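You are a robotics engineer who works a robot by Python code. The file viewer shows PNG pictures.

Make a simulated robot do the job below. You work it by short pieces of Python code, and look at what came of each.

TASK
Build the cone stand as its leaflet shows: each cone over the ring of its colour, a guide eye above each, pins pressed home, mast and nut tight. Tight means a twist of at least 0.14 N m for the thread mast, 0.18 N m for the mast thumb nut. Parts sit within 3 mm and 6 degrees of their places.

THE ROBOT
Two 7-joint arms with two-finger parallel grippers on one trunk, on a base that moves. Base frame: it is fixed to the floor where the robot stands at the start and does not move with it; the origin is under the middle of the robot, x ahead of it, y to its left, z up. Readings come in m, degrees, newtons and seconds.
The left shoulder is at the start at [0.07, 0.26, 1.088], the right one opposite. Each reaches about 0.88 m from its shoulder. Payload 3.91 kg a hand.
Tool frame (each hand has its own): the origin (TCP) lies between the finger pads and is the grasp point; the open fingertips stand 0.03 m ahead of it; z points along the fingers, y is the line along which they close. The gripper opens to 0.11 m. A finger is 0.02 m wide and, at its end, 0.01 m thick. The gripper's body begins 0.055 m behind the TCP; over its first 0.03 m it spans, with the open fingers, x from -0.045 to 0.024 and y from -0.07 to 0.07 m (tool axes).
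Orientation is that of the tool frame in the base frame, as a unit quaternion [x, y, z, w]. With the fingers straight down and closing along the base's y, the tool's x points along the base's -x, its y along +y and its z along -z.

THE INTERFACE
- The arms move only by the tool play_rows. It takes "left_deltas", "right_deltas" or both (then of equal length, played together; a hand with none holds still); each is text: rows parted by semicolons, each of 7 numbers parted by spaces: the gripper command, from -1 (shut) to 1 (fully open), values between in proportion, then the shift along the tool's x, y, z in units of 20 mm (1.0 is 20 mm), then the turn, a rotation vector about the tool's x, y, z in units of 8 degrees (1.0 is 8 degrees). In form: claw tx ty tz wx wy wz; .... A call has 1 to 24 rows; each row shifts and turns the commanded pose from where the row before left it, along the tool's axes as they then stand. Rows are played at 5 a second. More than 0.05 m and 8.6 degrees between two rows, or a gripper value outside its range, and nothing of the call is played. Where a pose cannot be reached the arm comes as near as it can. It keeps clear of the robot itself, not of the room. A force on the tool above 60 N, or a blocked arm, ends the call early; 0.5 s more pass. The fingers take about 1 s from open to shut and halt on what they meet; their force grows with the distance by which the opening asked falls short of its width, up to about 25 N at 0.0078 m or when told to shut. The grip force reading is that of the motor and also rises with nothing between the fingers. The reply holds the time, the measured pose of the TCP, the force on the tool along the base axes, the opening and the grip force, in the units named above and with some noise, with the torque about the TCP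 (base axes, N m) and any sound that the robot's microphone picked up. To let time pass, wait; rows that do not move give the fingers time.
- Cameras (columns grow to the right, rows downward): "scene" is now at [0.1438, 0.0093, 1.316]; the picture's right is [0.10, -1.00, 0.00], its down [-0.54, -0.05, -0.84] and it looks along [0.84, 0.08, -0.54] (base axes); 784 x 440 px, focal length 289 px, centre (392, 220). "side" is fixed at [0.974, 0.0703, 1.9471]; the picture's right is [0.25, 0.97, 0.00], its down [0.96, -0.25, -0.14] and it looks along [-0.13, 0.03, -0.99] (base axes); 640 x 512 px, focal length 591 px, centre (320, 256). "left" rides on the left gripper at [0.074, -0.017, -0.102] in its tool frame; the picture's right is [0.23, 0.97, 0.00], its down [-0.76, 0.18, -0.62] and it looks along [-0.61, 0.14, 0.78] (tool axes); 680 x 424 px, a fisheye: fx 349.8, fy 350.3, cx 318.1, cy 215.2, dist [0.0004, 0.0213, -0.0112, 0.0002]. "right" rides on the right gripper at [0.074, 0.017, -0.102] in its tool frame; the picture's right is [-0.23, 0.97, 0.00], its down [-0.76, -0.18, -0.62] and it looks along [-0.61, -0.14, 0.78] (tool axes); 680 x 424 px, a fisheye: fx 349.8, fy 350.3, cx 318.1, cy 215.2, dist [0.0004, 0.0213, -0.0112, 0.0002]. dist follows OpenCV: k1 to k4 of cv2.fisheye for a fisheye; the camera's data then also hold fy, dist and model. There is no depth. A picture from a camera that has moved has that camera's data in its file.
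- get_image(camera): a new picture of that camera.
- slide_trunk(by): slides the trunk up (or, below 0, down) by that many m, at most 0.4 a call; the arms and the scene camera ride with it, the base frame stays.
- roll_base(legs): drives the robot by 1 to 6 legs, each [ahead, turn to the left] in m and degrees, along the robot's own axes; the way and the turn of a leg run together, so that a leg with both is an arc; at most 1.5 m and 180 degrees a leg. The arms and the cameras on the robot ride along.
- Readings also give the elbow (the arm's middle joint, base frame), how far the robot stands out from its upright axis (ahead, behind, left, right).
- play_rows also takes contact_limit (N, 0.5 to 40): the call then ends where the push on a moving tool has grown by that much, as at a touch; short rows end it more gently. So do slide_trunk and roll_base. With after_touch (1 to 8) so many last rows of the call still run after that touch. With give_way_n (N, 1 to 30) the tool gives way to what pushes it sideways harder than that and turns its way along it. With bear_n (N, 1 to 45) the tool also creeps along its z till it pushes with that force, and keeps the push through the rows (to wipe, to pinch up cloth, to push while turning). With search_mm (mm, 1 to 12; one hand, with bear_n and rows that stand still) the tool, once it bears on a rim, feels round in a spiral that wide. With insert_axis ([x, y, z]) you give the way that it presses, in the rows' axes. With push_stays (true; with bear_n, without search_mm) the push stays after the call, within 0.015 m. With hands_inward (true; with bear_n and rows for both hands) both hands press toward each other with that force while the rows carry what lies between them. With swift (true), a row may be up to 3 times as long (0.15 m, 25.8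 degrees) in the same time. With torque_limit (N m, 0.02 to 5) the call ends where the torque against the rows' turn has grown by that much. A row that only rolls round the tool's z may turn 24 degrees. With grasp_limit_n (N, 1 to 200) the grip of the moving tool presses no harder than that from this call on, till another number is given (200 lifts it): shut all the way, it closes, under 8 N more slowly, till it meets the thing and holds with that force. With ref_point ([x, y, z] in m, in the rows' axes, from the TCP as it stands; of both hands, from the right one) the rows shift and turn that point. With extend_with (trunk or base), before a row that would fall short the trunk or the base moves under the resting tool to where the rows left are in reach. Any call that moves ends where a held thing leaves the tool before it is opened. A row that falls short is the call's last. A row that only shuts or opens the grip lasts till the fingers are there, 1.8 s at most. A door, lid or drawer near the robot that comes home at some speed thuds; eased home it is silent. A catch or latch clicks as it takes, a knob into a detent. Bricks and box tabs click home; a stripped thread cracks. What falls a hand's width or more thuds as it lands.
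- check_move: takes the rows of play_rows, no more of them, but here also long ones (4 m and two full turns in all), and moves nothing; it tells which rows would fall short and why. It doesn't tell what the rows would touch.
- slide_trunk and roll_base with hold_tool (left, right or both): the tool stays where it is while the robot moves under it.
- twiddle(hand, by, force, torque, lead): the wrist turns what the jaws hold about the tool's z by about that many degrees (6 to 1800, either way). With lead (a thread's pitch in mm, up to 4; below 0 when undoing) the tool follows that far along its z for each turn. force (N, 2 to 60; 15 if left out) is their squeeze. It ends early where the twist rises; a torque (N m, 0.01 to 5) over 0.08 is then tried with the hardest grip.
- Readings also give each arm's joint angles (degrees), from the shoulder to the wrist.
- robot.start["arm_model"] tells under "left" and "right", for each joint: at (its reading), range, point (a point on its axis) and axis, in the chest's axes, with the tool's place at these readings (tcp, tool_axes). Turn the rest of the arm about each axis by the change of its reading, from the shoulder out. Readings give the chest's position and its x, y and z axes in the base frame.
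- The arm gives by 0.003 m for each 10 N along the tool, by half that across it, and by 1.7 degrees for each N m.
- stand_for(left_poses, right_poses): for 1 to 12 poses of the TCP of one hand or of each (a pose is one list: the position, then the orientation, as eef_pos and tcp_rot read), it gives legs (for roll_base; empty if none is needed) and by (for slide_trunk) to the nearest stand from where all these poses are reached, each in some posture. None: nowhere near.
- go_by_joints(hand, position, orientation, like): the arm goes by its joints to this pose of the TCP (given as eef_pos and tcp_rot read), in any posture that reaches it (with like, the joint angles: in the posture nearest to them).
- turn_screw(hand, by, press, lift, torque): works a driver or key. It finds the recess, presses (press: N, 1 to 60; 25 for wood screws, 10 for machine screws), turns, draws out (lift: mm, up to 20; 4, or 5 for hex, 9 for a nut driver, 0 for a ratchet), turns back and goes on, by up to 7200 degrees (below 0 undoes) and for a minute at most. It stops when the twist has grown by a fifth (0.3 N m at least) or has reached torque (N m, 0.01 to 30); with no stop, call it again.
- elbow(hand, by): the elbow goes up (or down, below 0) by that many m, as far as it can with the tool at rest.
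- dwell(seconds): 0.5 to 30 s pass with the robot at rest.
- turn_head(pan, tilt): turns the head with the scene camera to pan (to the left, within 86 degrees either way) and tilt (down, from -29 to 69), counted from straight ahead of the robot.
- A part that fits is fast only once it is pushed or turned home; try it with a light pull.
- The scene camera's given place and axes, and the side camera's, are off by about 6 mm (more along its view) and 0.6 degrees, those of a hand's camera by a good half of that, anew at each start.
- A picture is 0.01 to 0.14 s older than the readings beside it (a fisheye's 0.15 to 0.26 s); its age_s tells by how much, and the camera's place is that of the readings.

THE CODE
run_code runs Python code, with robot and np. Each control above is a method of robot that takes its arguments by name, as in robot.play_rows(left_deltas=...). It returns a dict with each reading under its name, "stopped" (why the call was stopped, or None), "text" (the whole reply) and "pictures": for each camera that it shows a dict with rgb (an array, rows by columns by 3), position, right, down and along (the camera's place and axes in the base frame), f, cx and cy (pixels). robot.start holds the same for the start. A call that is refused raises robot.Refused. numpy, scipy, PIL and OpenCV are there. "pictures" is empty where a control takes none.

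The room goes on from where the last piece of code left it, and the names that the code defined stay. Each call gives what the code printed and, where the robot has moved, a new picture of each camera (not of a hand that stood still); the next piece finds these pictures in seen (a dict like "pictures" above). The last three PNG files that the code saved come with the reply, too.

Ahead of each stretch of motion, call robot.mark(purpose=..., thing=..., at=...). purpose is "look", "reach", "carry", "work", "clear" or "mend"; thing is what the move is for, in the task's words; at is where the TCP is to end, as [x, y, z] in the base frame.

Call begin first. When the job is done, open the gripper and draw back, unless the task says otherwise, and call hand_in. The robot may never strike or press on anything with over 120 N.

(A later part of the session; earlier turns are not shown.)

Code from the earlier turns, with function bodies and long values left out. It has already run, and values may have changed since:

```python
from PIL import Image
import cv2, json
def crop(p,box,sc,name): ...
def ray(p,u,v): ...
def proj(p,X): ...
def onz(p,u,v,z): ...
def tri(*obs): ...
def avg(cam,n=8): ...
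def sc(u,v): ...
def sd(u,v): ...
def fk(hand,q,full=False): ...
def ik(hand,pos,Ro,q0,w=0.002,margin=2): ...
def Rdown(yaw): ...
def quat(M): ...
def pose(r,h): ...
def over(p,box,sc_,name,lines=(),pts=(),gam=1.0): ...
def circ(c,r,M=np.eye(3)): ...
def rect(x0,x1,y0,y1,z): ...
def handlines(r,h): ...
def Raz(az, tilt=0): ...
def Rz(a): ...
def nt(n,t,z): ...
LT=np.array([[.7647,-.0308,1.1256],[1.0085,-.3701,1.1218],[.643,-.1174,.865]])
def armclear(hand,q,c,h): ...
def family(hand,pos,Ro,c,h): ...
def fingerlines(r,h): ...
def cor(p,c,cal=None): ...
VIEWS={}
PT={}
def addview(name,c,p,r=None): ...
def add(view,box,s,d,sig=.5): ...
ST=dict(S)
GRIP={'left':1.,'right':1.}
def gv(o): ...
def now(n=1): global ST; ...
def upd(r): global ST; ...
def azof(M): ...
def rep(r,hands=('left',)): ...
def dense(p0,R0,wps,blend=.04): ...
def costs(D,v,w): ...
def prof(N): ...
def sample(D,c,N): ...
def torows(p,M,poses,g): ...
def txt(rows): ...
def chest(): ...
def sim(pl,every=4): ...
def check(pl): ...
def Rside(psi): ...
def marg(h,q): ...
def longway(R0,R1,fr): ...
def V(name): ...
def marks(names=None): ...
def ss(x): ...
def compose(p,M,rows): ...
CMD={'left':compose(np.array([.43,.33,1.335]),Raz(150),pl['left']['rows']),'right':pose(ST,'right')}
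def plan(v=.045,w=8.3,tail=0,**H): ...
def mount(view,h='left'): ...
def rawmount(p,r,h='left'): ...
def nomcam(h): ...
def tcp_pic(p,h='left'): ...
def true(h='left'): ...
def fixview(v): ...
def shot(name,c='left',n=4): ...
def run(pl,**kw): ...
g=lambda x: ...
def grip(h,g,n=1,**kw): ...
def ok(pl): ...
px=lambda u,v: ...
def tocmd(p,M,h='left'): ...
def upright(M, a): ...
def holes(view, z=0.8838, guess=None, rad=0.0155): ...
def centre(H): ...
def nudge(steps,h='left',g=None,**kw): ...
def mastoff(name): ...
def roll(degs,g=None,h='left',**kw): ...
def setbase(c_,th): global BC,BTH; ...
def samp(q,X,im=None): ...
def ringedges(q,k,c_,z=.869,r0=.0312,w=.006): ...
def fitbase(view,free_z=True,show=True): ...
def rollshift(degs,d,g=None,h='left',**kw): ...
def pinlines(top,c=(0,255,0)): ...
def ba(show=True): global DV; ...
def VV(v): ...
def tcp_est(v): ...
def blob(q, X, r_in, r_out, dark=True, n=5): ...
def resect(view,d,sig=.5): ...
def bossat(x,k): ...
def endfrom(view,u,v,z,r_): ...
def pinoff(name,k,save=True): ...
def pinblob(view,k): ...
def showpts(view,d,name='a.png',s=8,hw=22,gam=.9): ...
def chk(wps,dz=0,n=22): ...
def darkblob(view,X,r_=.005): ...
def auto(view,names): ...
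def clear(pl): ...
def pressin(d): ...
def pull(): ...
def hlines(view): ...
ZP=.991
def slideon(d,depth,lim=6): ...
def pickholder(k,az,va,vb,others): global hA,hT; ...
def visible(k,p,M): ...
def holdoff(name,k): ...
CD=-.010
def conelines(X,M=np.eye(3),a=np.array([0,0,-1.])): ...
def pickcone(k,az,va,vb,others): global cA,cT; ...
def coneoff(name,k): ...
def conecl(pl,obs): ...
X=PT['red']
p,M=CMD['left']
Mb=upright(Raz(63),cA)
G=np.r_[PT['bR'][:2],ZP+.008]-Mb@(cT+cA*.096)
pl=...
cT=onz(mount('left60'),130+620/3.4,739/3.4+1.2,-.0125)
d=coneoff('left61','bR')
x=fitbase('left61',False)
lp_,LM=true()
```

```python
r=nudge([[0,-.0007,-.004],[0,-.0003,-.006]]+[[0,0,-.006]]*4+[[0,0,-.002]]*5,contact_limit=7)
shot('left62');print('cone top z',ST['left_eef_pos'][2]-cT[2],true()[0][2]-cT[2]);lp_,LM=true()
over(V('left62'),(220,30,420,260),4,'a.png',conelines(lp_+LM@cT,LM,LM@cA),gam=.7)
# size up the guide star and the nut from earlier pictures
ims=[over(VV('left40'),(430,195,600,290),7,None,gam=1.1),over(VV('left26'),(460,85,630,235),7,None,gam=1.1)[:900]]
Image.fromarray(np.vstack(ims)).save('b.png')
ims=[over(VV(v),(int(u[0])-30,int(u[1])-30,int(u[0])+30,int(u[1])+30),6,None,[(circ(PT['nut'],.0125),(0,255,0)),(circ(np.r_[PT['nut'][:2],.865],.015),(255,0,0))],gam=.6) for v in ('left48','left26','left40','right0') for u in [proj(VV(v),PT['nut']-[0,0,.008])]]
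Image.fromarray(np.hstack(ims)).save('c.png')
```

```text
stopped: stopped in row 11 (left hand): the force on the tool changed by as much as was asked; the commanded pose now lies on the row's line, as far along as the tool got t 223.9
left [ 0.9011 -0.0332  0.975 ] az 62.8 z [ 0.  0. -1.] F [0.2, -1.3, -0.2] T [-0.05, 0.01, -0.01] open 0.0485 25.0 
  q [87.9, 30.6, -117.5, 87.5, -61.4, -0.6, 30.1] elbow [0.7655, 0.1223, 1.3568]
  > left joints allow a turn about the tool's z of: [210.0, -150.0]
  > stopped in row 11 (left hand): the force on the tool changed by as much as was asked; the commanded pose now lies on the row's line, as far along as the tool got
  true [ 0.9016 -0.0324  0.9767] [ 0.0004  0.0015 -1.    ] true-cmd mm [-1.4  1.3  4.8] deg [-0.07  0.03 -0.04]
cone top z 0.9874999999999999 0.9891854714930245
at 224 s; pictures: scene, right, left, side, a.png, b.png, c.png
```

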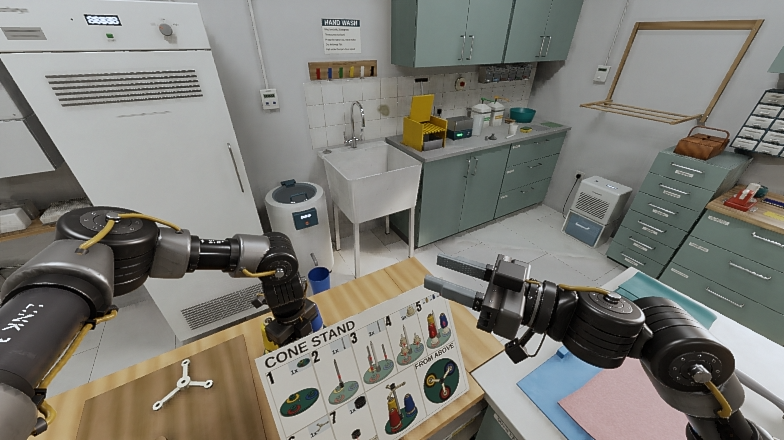

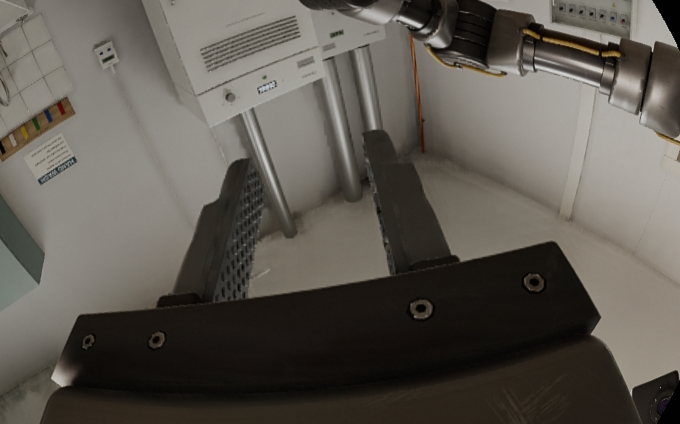

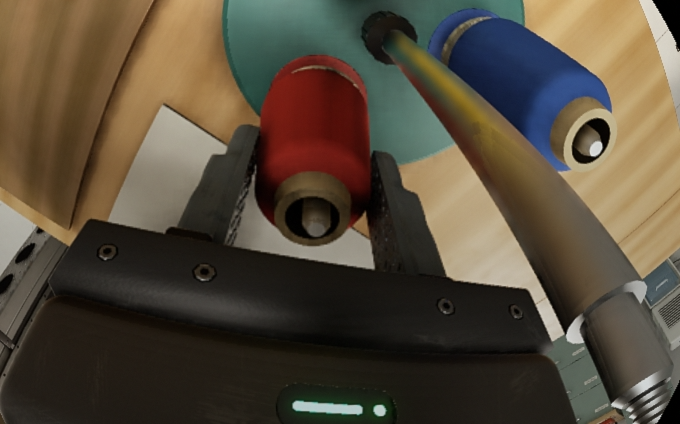

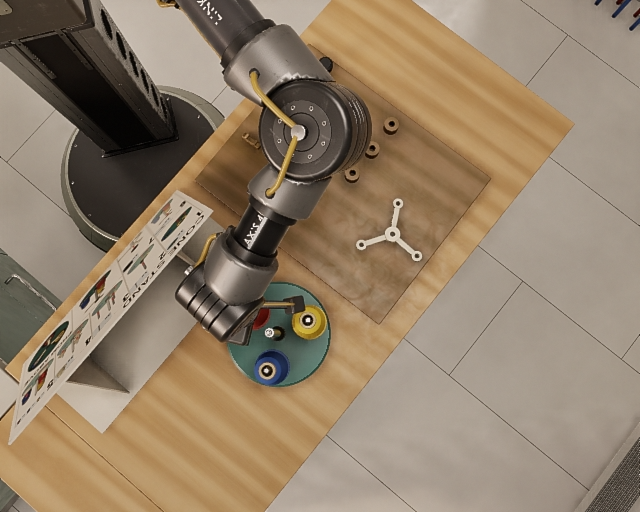

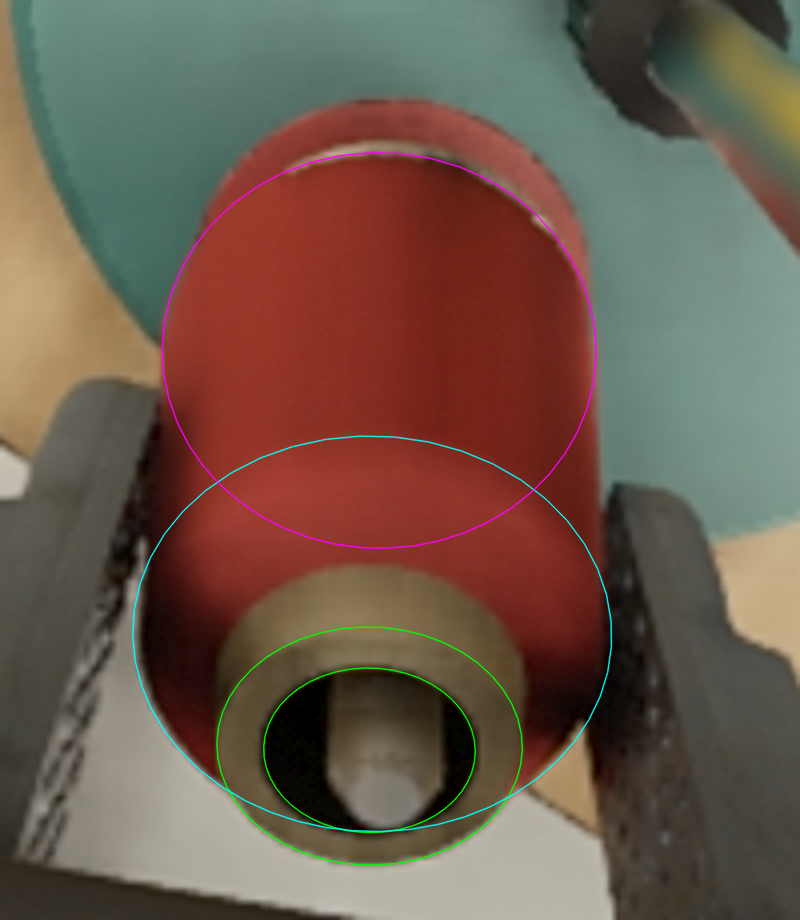

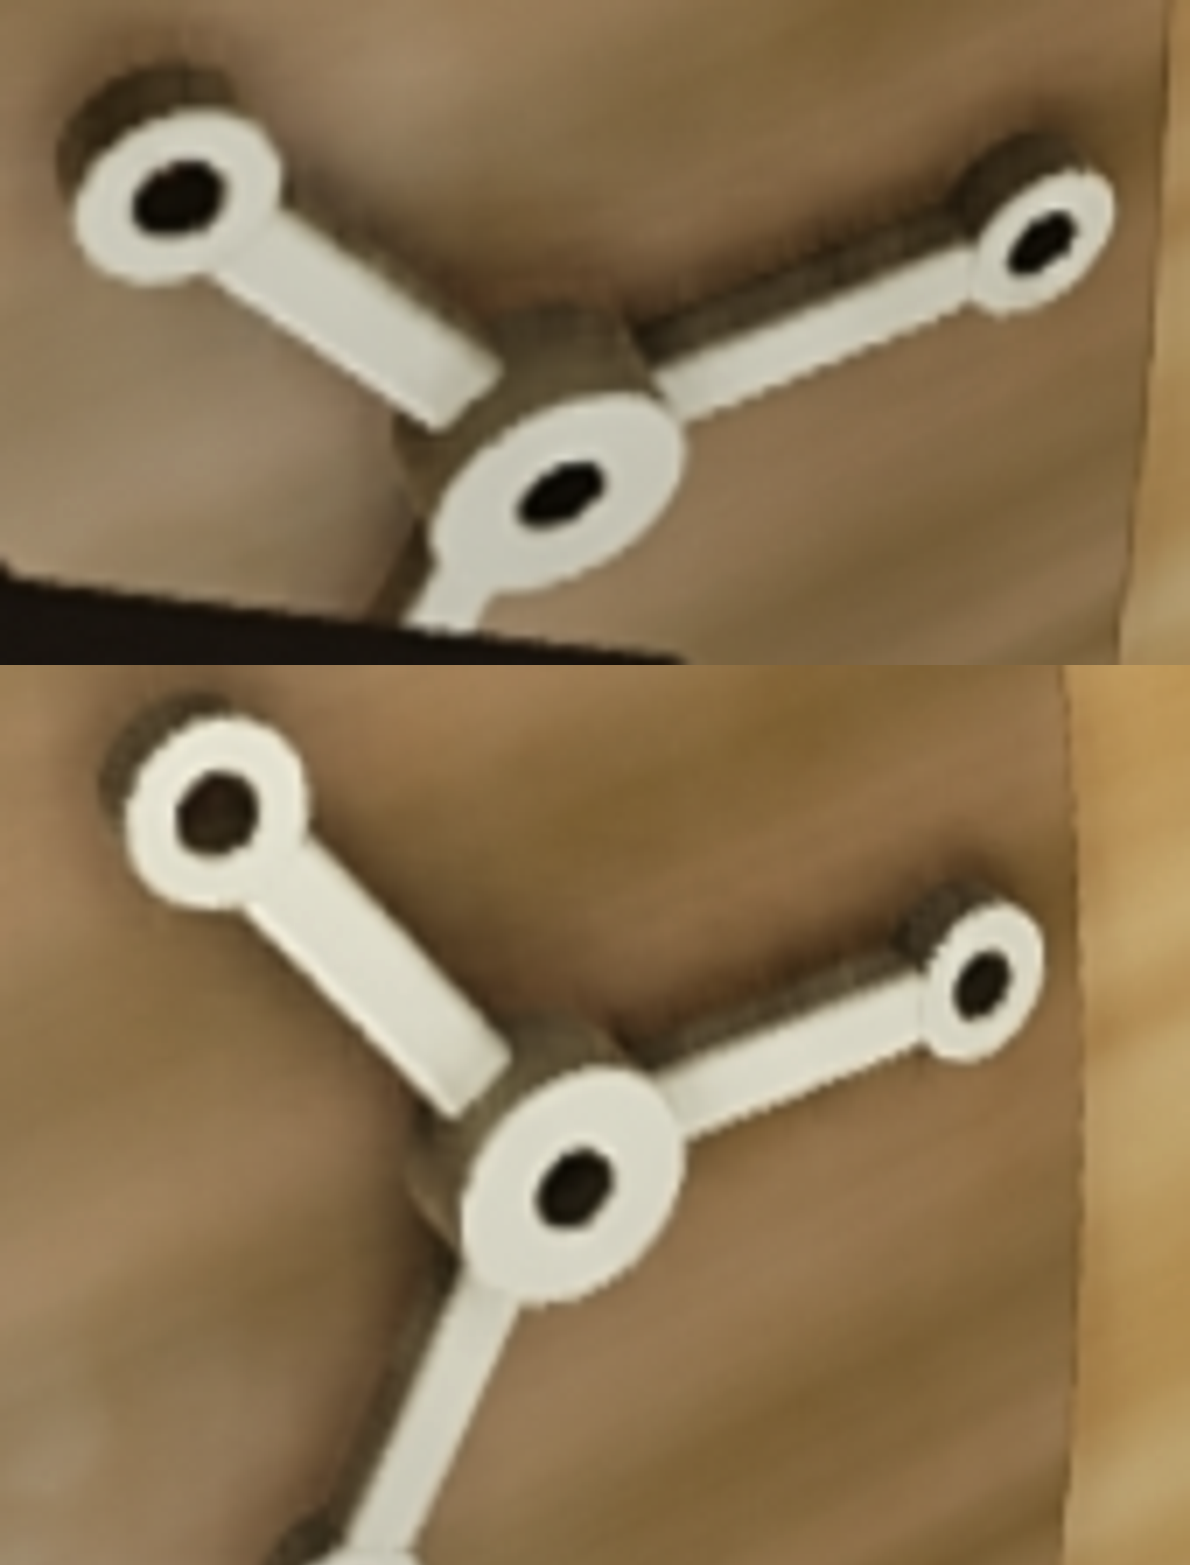

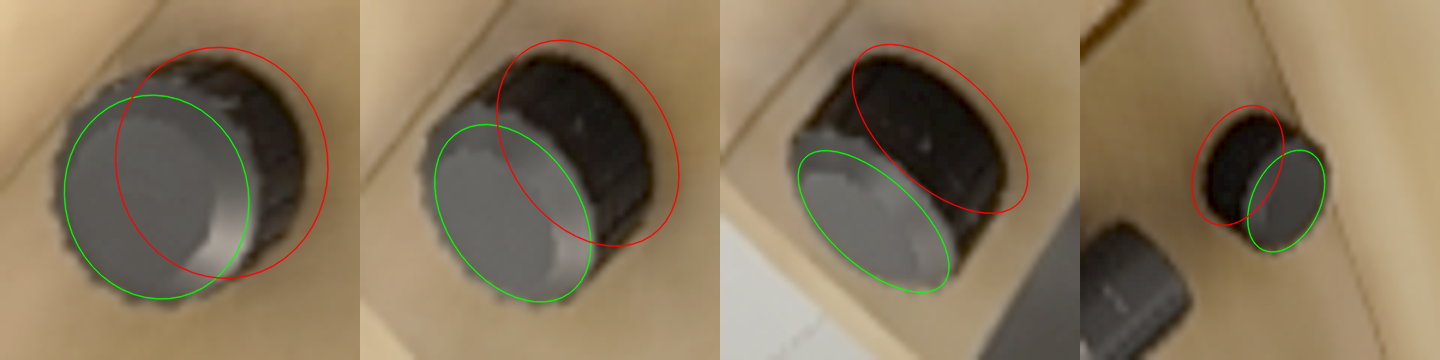

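```python
B=np.r_[PT['bB'][:2],.988];Y=np.r_[PT['bY'][:2],.988];Rr=np.r_[PT['bR'][:2],.988]
def topview(v,X,W=.016,n=400,gam=.7):
    a=np.linspace(-W,W,n);gx,gy=np.meshgrid(a,-a);im=samp(V(v),X+np.stack([gx,gy,0*gx],-1));return (255*(im/255)**gam).astype(np.uint8)
lst=[('left57',B),('left60',B),('left62',B),('left52',Y),('left55',Y),('left62',Rr)]
ims=[topview(*a) for a in lst];Image.fromarray(np.vstack([np.hstack(ims[:3]),np.hstack(ims[3:])])).save('a.png')
for v,X in lst: d_=X-V(v)['position'];print(v,'parallax per mm',d_[:2]/-d_[2])
```

```text
left57 parallax per mm [-0.8085 -0.2721]
left60 parallax per mm [ 0.4448 -0.306 ]
left62 parallax per mm [ 0.884  -0.6814]
left52 parallax per mm [ 0.5671 -0.5095]
left55 parallax per mm [-0.6681  0.315 ]
left62 parallax per mm [-0.2219 -0.7976]
at 224 s; pictures: a.png
```

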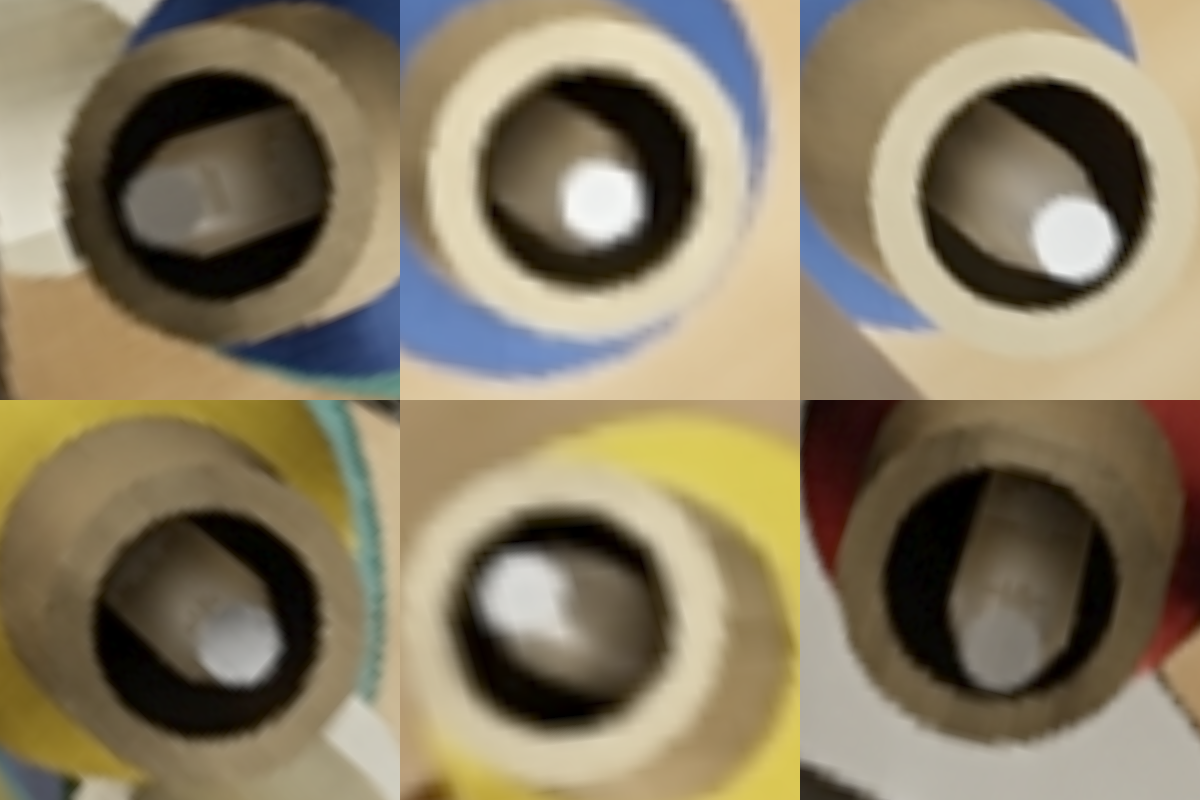

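```python
r=nudge([[.0006,-.0011,.0003],[.0003,-.0006,-.0003],[0,0,0]],contact_limit=8)
shot('left63');Image.fromarray(np.hstack([topview(v,Rr) for v in('left62','left63')])).save('a.png')
```

```text
stopped: None t 224.6
left [ 0.9013 -0.0344  0.9746] az 62.7 z [-0.0004  0.0045 -1.    ] F [-1.3, 0.4, 1.9] T [0.04, 0.07, 0.05] open 0.0485 25.0 
  q [87.9, 30.3, -117.5, 86.9, -61.5, -0.4, 30.0] elbow [0.7693, 0.1189, 1.3566]
  > left joints allow a turn about the tool's z of: [210.0, -150.0]
  true [ 0.9025 -0.0332  0.9757] [-0.0007  0.0029 -1.    ] true-cmd mm [ 0.   0.9 -1. ] deg [0.08 0.06 0.01]
at 225 s; pictures: scene, side, a.png
```

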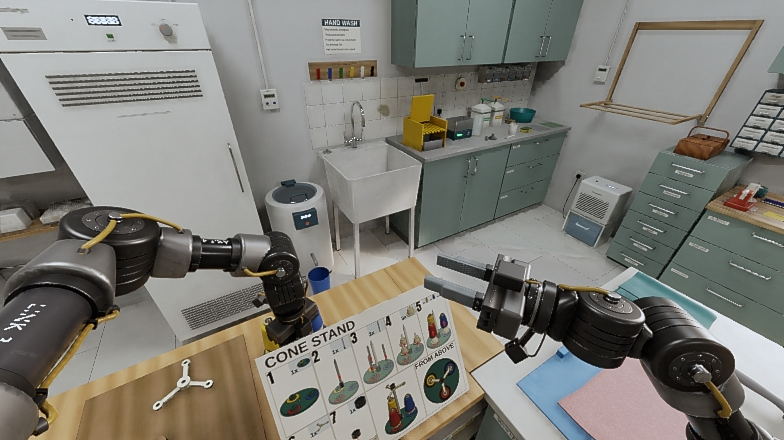

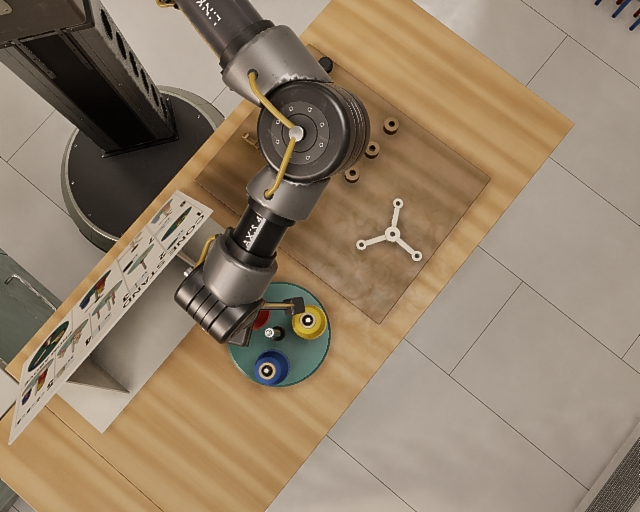

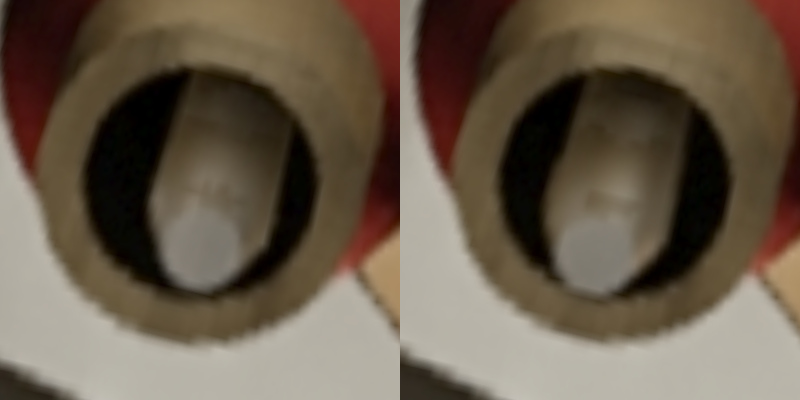

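```python
r=robot.dwell(seconds=.5);rep(r);shot('left64',n=8)
Image.fromarray(np.hstack([topview(v,Rr) for v in('left62','left63','left64')])).save('a.png')
Image.fromarray(np.vstack([over(V(v),(255,38,380,98),8,None,gam=.7) for v in('left52','left57','left64')])).save('b.png')
for v in ('left62','left64'):
    x=fitbase(v,False);lp_,LM=pose(VIEWS[v][2],'left');print((bossat(x,'bR')-(lp_+LM@(cT+cA*.096)))*1000)
```

```text
stopped: None t 225.1
left [ 0.9013 -0.0344  0.9746] az 62.7 z [-0.0004  0.0045 -1.    ] F [0.0, -0.4, 3.6] T [0.06, 0.03, 0.04] open 0.0485 25.3 
  q [87.9, 30.3, -117.5, 87.0, -61.5, -0.5, 30.0] elbow [0.7693, 0.1189, 1.3566]
  > left_mean force: [-0.64, 0.65, 3.27]
  > right_mean force: [0.39, -0.18, -0.06]
left62 centre [0.9512 0.0002] th -0.06 z 0.8690 r 0.0311 {'bR': 34, 'bB': 21, 'bY': 0} rms 0.87
[ 0.8933 -2.3776 -9.1853]
left64 centre [ 0.9498 -0.0007] th 0.04 z 0.8690 r 0.0313 {'bR': 36, 'bB': 20, 'bY': 0} rms 0.65
[-1.2358 -2.6953 -8.1917]
at 225 s; pictures: scene, side, a.png, b.png
```

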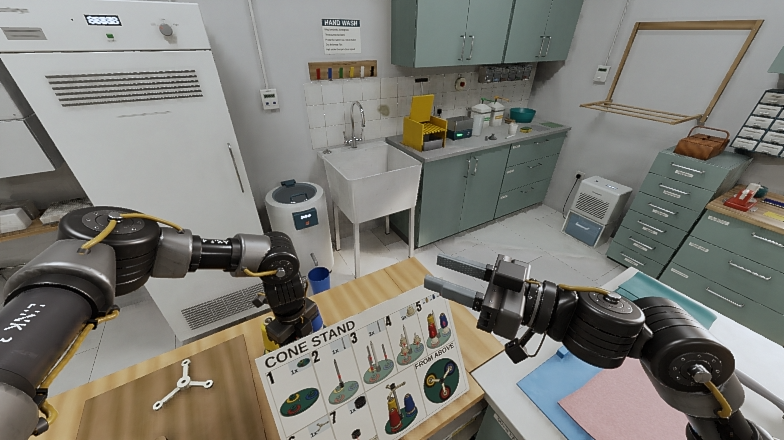

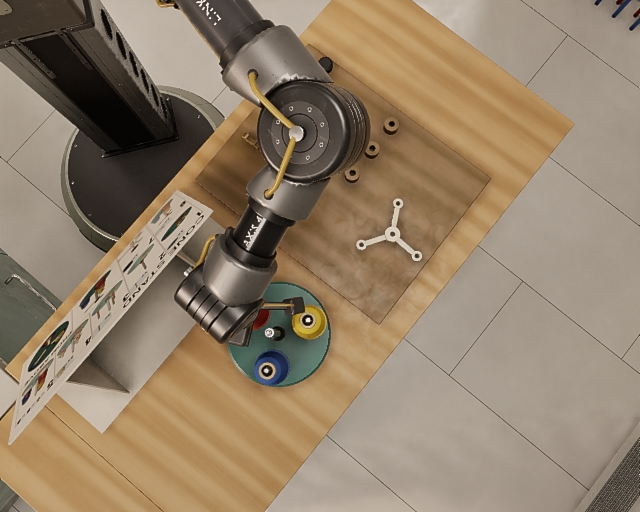

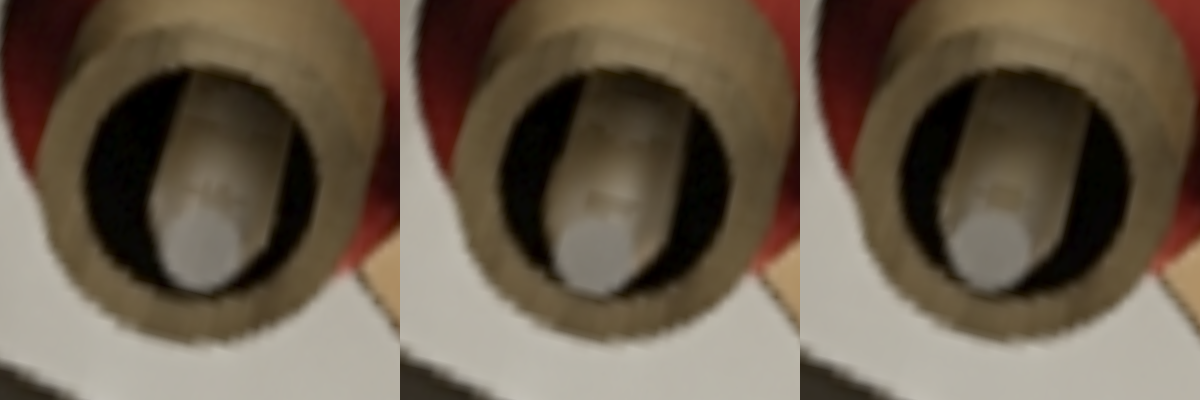

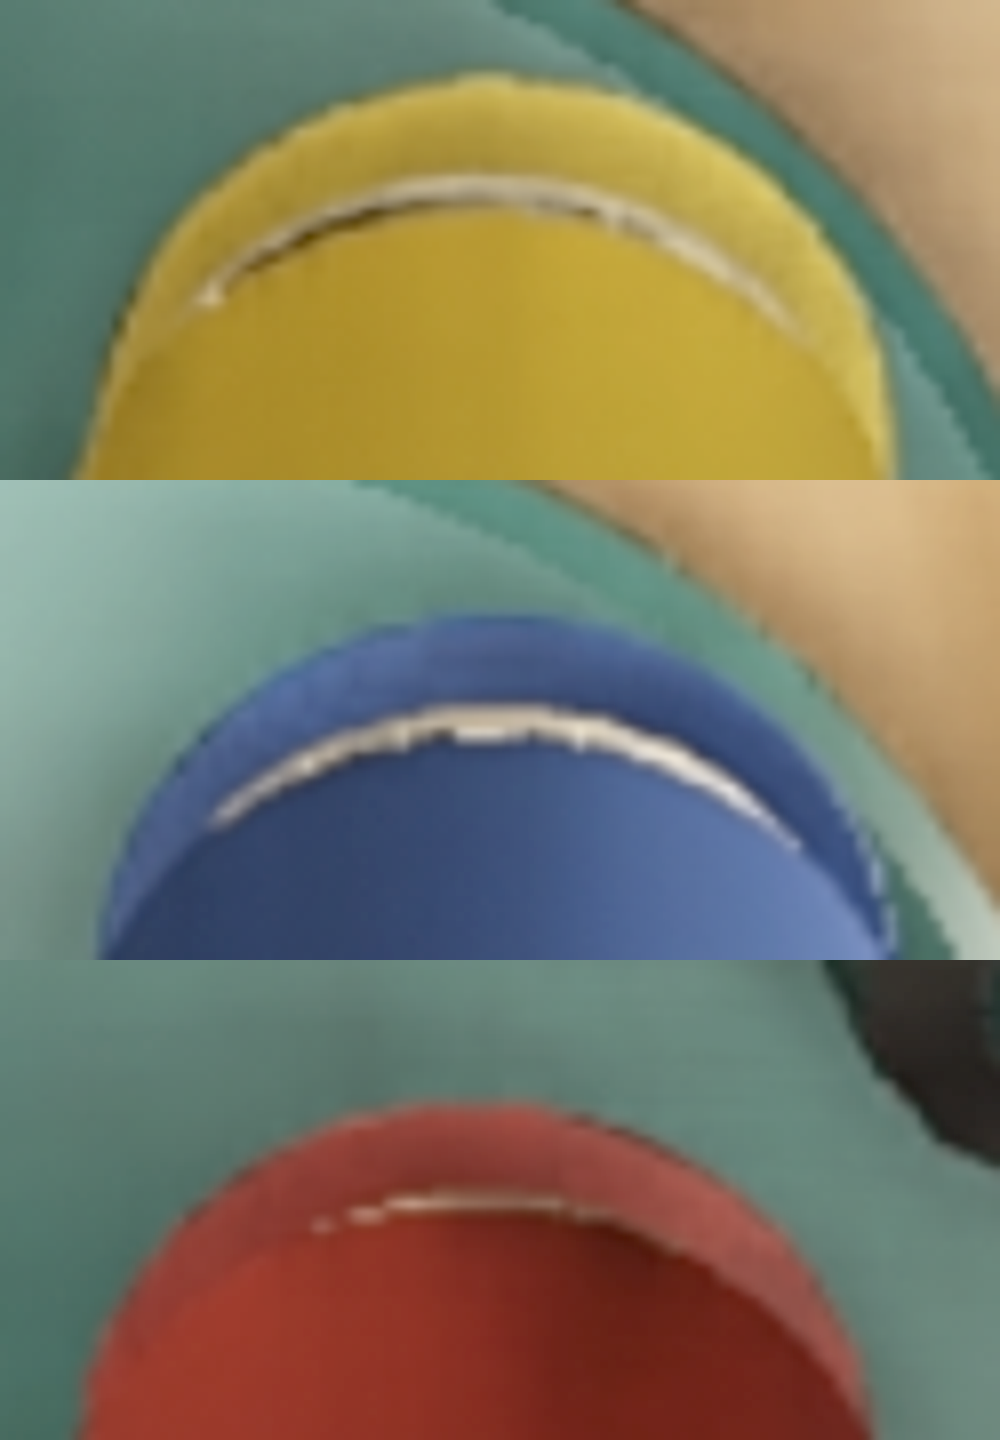

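```python
r=nudge([[-.0004,-.0008,.0022],[-.0006,-.0012,0],[0,0,-.001],[0,0,0],[0,0,0],[0,0,0]])
shot('left65',n=8);Image.fromarray(np.hstack([topview(v,Rr) for v in('left64','left65')])).save('a.png')
x=fitbase('left65',False);lp_,LM=true();print((bossat(x,'bR')-(lp_+LM@(cT+cA*.096)))*1000)
over(V('left65'),(255,38,380,98),8,'b.png',gam=.7)
```

```text
stopped: None t 226.4
left [ 0.8999 -0.0373  0.9749] az 62.7 z [-0.001   0.0017 -1.    ] F [0.0, 0.9, -1.1] T [-0.01, 0.02, 0.0] open 0.0485 25.2 
  q [87.9, 30.3, -117.4, 87.5, -61.6, -0.8, 30.5] elbow [0.7693, 0.1189, 1.3566]
  > left_mean force: [-0.25, -0.28, -0.96]
  > right_mean force: [0.33, 0.26, 0.43]
  > left joints allow a turn about the tool's z of: [210.0, -150.0]
  true [ 0.9001 -0.0359  0.9769] [ 0.0008 -0.0003 -1.    ] true-cmd mm [-1.4  0.2 -1. ] deg [-0.1  -0.03 -0.05]
left65 centre [ 0.9486 -0.0012] th -0.14 z 0.8690 r 0.0312 {'bR': 31, 'bB': 19, 'bY': 0} rms 1.04
[-0.2513 -0.0934 -9.4083]
at 226 s; pictures: scene, side, a.png, b.png
```

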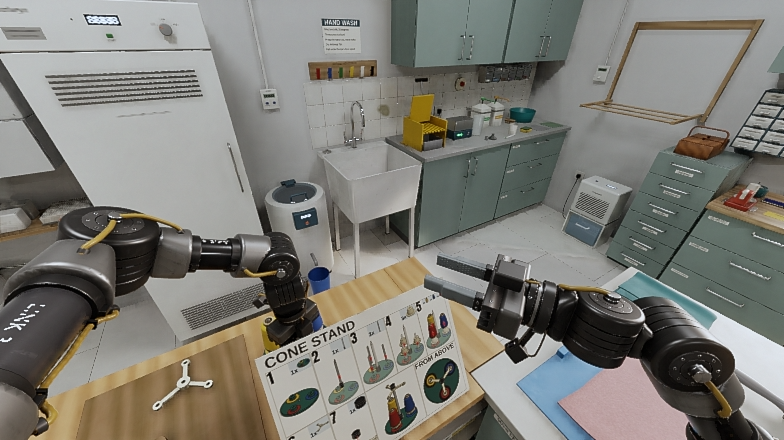

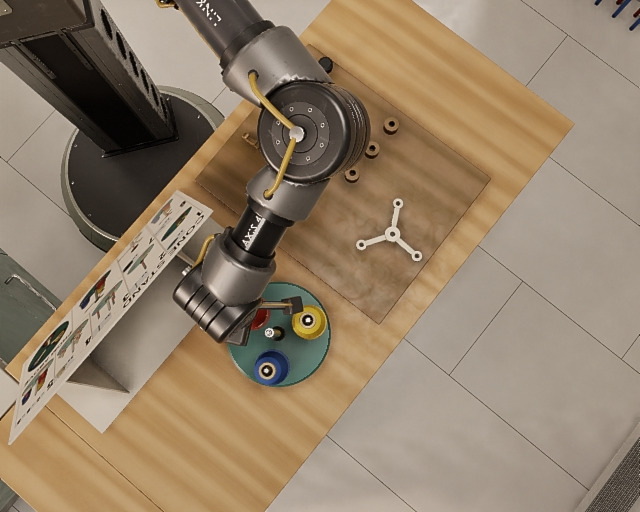

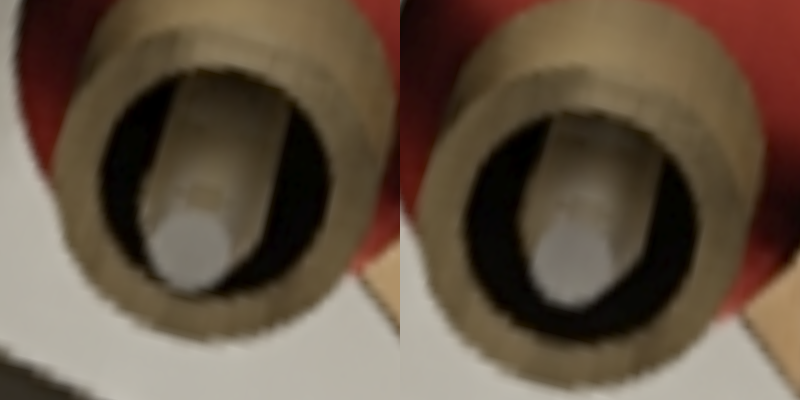

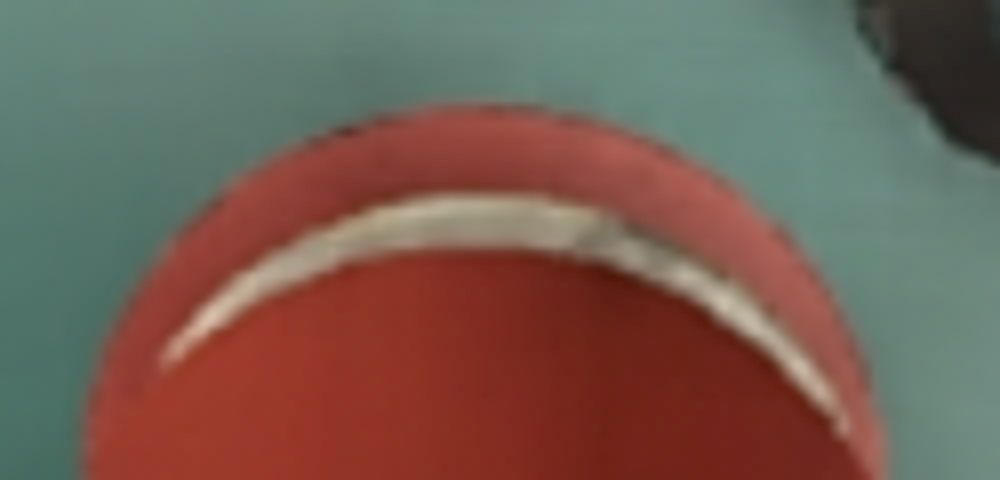

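```python
robot.mark(purpose='clear',thing='red cone',at=[.9,-.036,1.052])
r=grip('left',gv(.064));shot('left66');p,M=CMD['left'];topR=topview('left66',Rr)
hub=PT['hub'];ad=PT['eye2']-hub;ad[2]=0;ad/=np.linalg.norm(ad);azs=np.degrees(np.arctan2(-ad[1],-ad[0]));X=np.r_[(hub+ad*.032)[:2],.865];print(azs,X)
robot.mark(purpose='reach',thing='guide star',at=(X+[0,0,.032]).tolist())
pl=plan(tail=1,left=dict(wps=[([p[0],p[1],1.052],M,.02),([.85,.04,1.05],None,.04),([X[0],X[1],.98],None,.04),(X+[0,0,.06],Raz(azs))],g=gv(.028),gat=.3))
assert clear(pl)>.095 and ok(pl);r=run(pl)
shot('left67');shot('scene67','scene',8);shot('side67','side',8)
def leaf(v,a0,a1,b0,b1,s=3200):
    W=np.linalg.norm(LT[1]-LT[0]);Hh=np.linalg.norm(LT[2]-LT[0]);ga,gb=np.meshgrid(np.linspace(a0,a1,int((a1-a0)*W*s)),np.linspace(b0,b1,int((b1-b0)*Hh*s)))
    Xs=LT[0]+ga[...,None]*(LT[1]-LT[0])+gb[...,None]*(LT[2]-LT[0]);q=V(v);uv=(proj(q,Xs)-.5).astype(np.float32);return cv2.remap(q['rgb'],uv[...,0],uv[...,1],cv2.INTER_CUBIC)
Image.fromarray(np.vstack([leaf(v,0,.8,.52,1.0) for v in('scene9','scene4')])).save('c.png')
over(V('left67'),(130,0,500,220),3.2,'a.png',[],marks(['hub','eye1','eye2','eye3']))
Image.fromarray(np.hstack([topR]+[topview('side67',Z,.02) for Z in (Rr,Y,B)])).save('b.png')
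```

```text
stopped: None t 227.2
left [ 0.9001 -0.0372  0.9747] az 62.7 z [-0.001   0.0017 -1.    ] F [1.1, -0.5, 0.1] T [-0.01, 0.0, 0.0] open 0.0637 0.1 
  q [87.9, 30.3, -117.4, 87.4, -61.5, -0.7, 30.4] elbow [0.7693, 0.1189, 1.3566]
  > left_mean force: [-0.19, 0.03, -0.15]
  > right_mean force: [-0.05, -0.23, 0.23]
  > left joints allow a turn about the tool's z of: [210.0, -150.0]
94.32282502518244 [0.8278 0.2149 0.865 ]
arm axis to leaflet 0.108 q end [  79.   59. -115.   80.  -55.   -0.   27.]
stopped: None t 230.1
left [0.8252 0.2149 0.923 ] az 94.1 z [ 0.  0. -1.] F [-0.4, -0.3, 0.4] T [-0.02, 0.0, 0.01] open 0.0278 0.0 
  q [81.2, 58.2, -120.0, 81.2, -52.2, 0.8, 28.8] elbow [0.6429, 0.2626, 1.3318]
  > left joints allow a turn about the tool's z of: [210.0, -150.0]
  true [0.8257 0.2153 0.9232] [ 0.0006  0.0004 -1.    ] true-cmd mm [-2.1  0.5 -1.8] deg [ 0.02 -0.04 -0.2 ]
at 230 s; pictures: scene, right, left, side, c.png, a.png, b.png
```

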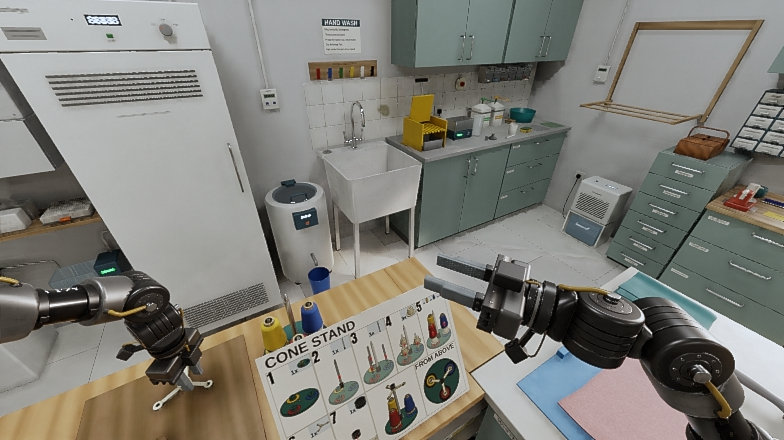

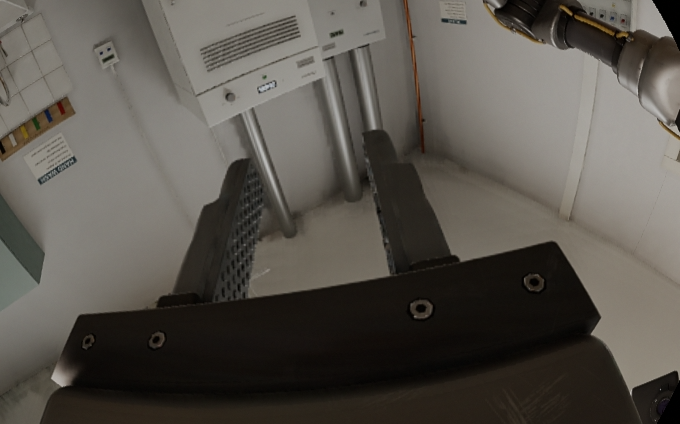

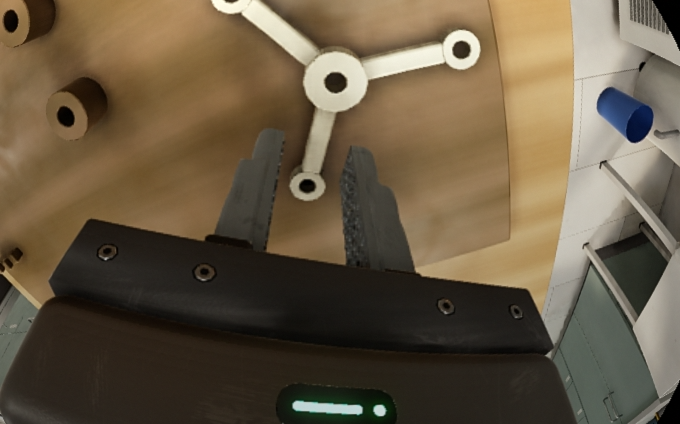

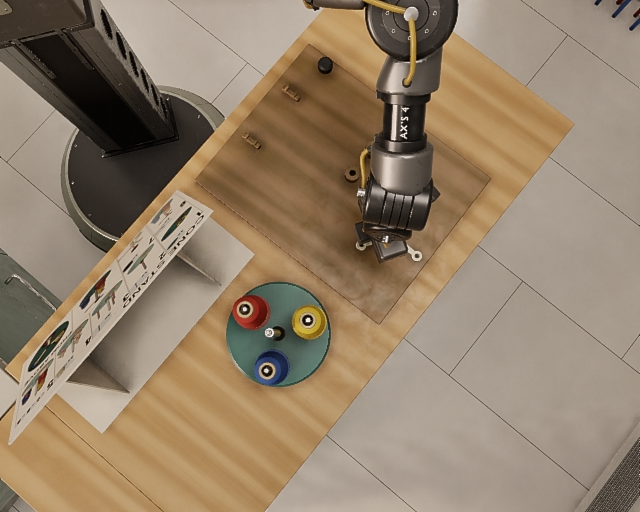

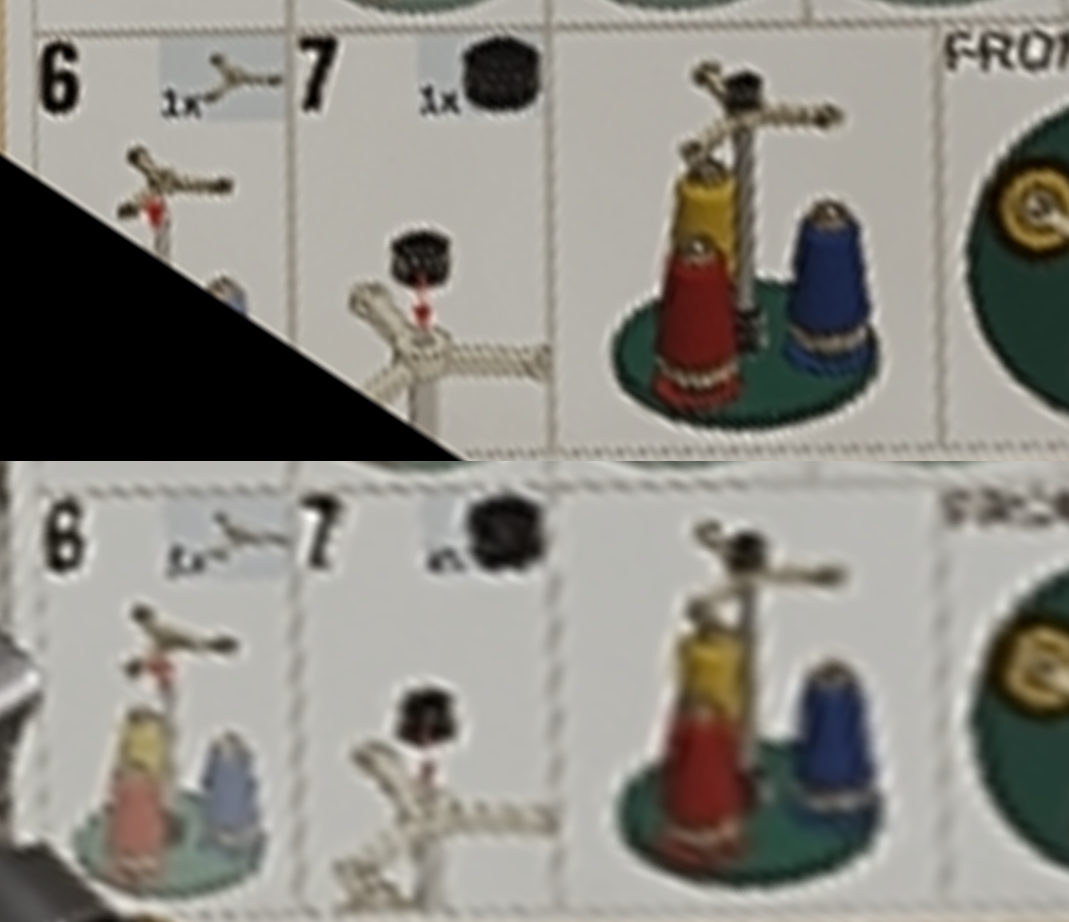

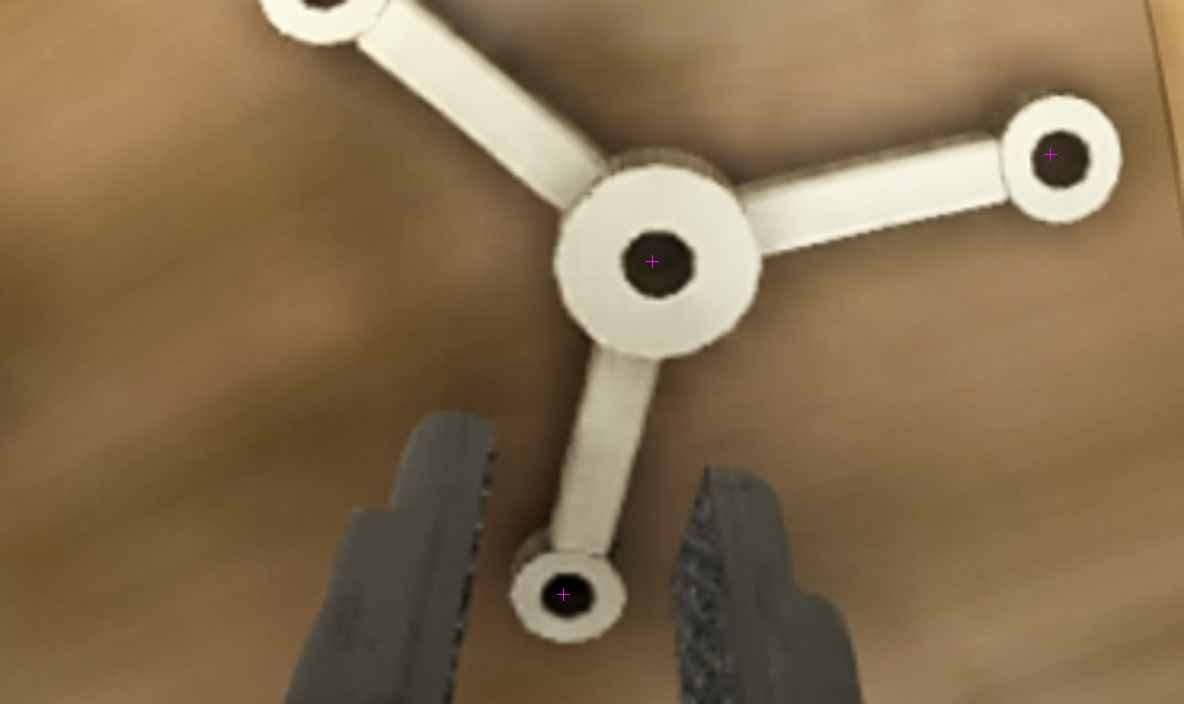

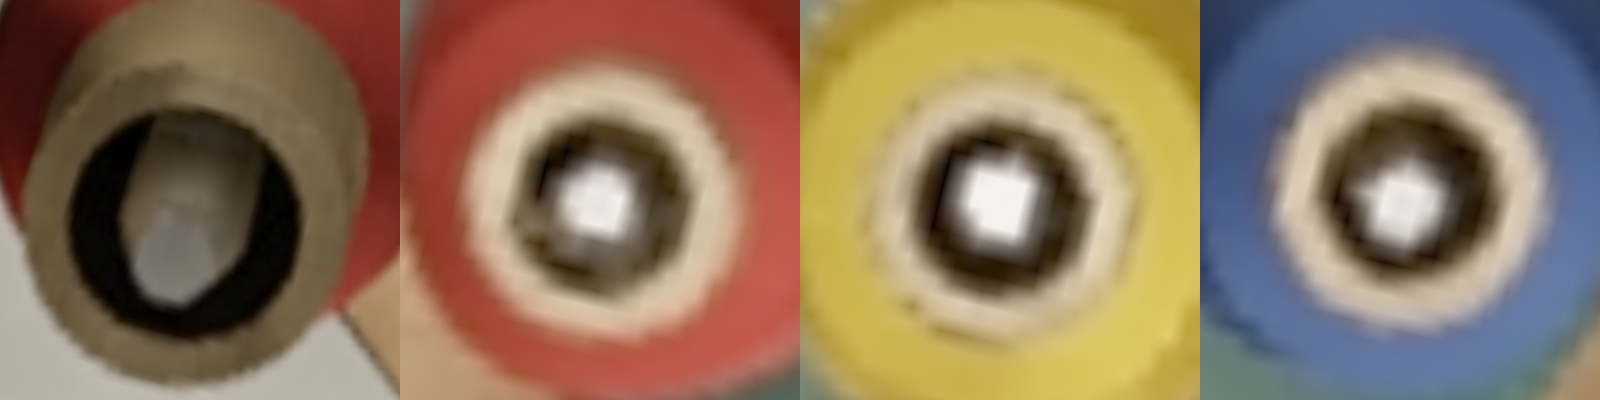

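```python
import inspect
print({k:np.round(v,4) for k,v in PT.items()})
print(pose(ST,'left'), CMD['left'], GRIP)
```

```text
{'bB': array([ 1.0048, -0.0241,  0.8865]), 'bR': array([ 0.9014, -0.035 ,  0.8865]), 'bY': array([0.9437, 0.06  , 0.8865]), 'blue': array([0.6777, 0.0154, 0.9607]), 'eye1': array([0.7711, 0.2732, 0.873 ]), 'eye2': array([0.83  , 0.1867, 0.873 ]), 'h1': array([0.7493, 0.3925, 0.8999]), 'h2': array([0.6816, 0.3116, 0.8999]), 'h3': array([0.8425, 0.1258, 0.8999]), 'mastend': array([0.4862, 0.1678, 0.8853]), 'mastj': array([0.5069, 0.1402, 0.8854]), 'masttip': array([ 0.6153, -0.0002,  0.8853]), 'nut': array([0.4771, 0.208 , 0.8827]), 'pin1': array([0.6242, 0.2983, 0.9853]), 'pin2': array([0.6606, 0.2512, 0.9853]), 'pin3': array([0.6972, 0.2037, 0.9853]), 'red': array([0.7123, 0.1032, 0.9607]), 'stud': array([ 0.9501, -0.0014,  0.8811]), 'tc1': array([0.7655, 0.4571, 0.8627]), 'tc2': array([0.9787, 0.1818, 0.8627]), 'tc3': array([ 0.6329, -0.0852,  0.8627]), 'yel': array([0.6045, 0.1769, 0.9607]), 'tc4': array([0.4199, 0.1902, 0.8627]), 'eye3': array([0.8743, 0.2804, 0.873 ]), 'hub': array([0.8254, 0.2468, 0.8791]), 'bB0': array([ 1.0047, -0.0238,  0.8865]), 'bR0': array([ 0.9015, -0.035 ,  0.8865]), 'bY0': array([0.9437, 0.0597, 0.8865]), 'stud0': array([ 0.9495, -0.0006,  0.8831])}
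(array([0.8252, 0.2149, 0.923 ]), array([[-0.0721,  0.9974,  0.    ],
       [ 0.9974,  0.0721,  0.    ],
       [ 0.    ,  0.    , -1.    ]])) (array([0.8278, 0.2149, 0.925 ]), array([[-0.0754,  0.9972, -0.    ],
       [ 0.9972,  0.0754,  0.    ],
       [-0.    , -0.    , -1.    ]])) {'left': -0.49090909090909085, 'right': -0.18181818181818188}
at 230 s; pictures: none, as the robot has not moved
```

```python
q=shot('left68');Image.fromarray(q['rgb']).resize((1360,848),Image.BICUBIC).save('a.png')
q2=shot('side68','side');Image.fromarray(q2['rgb']).resize((1280,1024),Image.BICUBIC).save('b.png')
q3=shot('scene68','scene');Image.fromarray(q3['rgb']).resize((1568,880),Image.BICUBIC).save('c.png')
d=auto('left68',['hub','eye2','eye3'])
print(resect('left68',d), true(), pose(ST,'left'))
```

```text
hub [335.8  82.7] r 4.9; eye2 [307.4 186.3] r 4.5; eye3 [461.7  50. ] r 4.5; 
left68 [-0.77 -0.69  0.44 -0.03 -0.01 -0.16] res [ 0.3  0.   0.2  0.5 -0.7 -0.5]
(array([0.8249, 0.2153, 0.9224]), array([[-0.074 ,  0.9973, -0.001 ],
       [ 0.9973,  0.074 , -0.0006],
       [-0.0005, -0.0011, -1.    ]])) (array([0.8257, 0.2153, 0.9232]), array([[-0.0718,  0.9974,  0.0006],
       [ 0.9974,  0.0718,  0.0004],
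       [ 0.0004,  0.0007, -1.    ]])) (array([0.8252, 0.2149, 0.923 ]), array([[-0.0721,  0.9974,  0.    ],
       [ 0.9974,  0.0721,  0.    ],
       [ 0.    ,  0.    , -1.    ]]))
at 230 s; pictures: a.png, b.png, c.png
```

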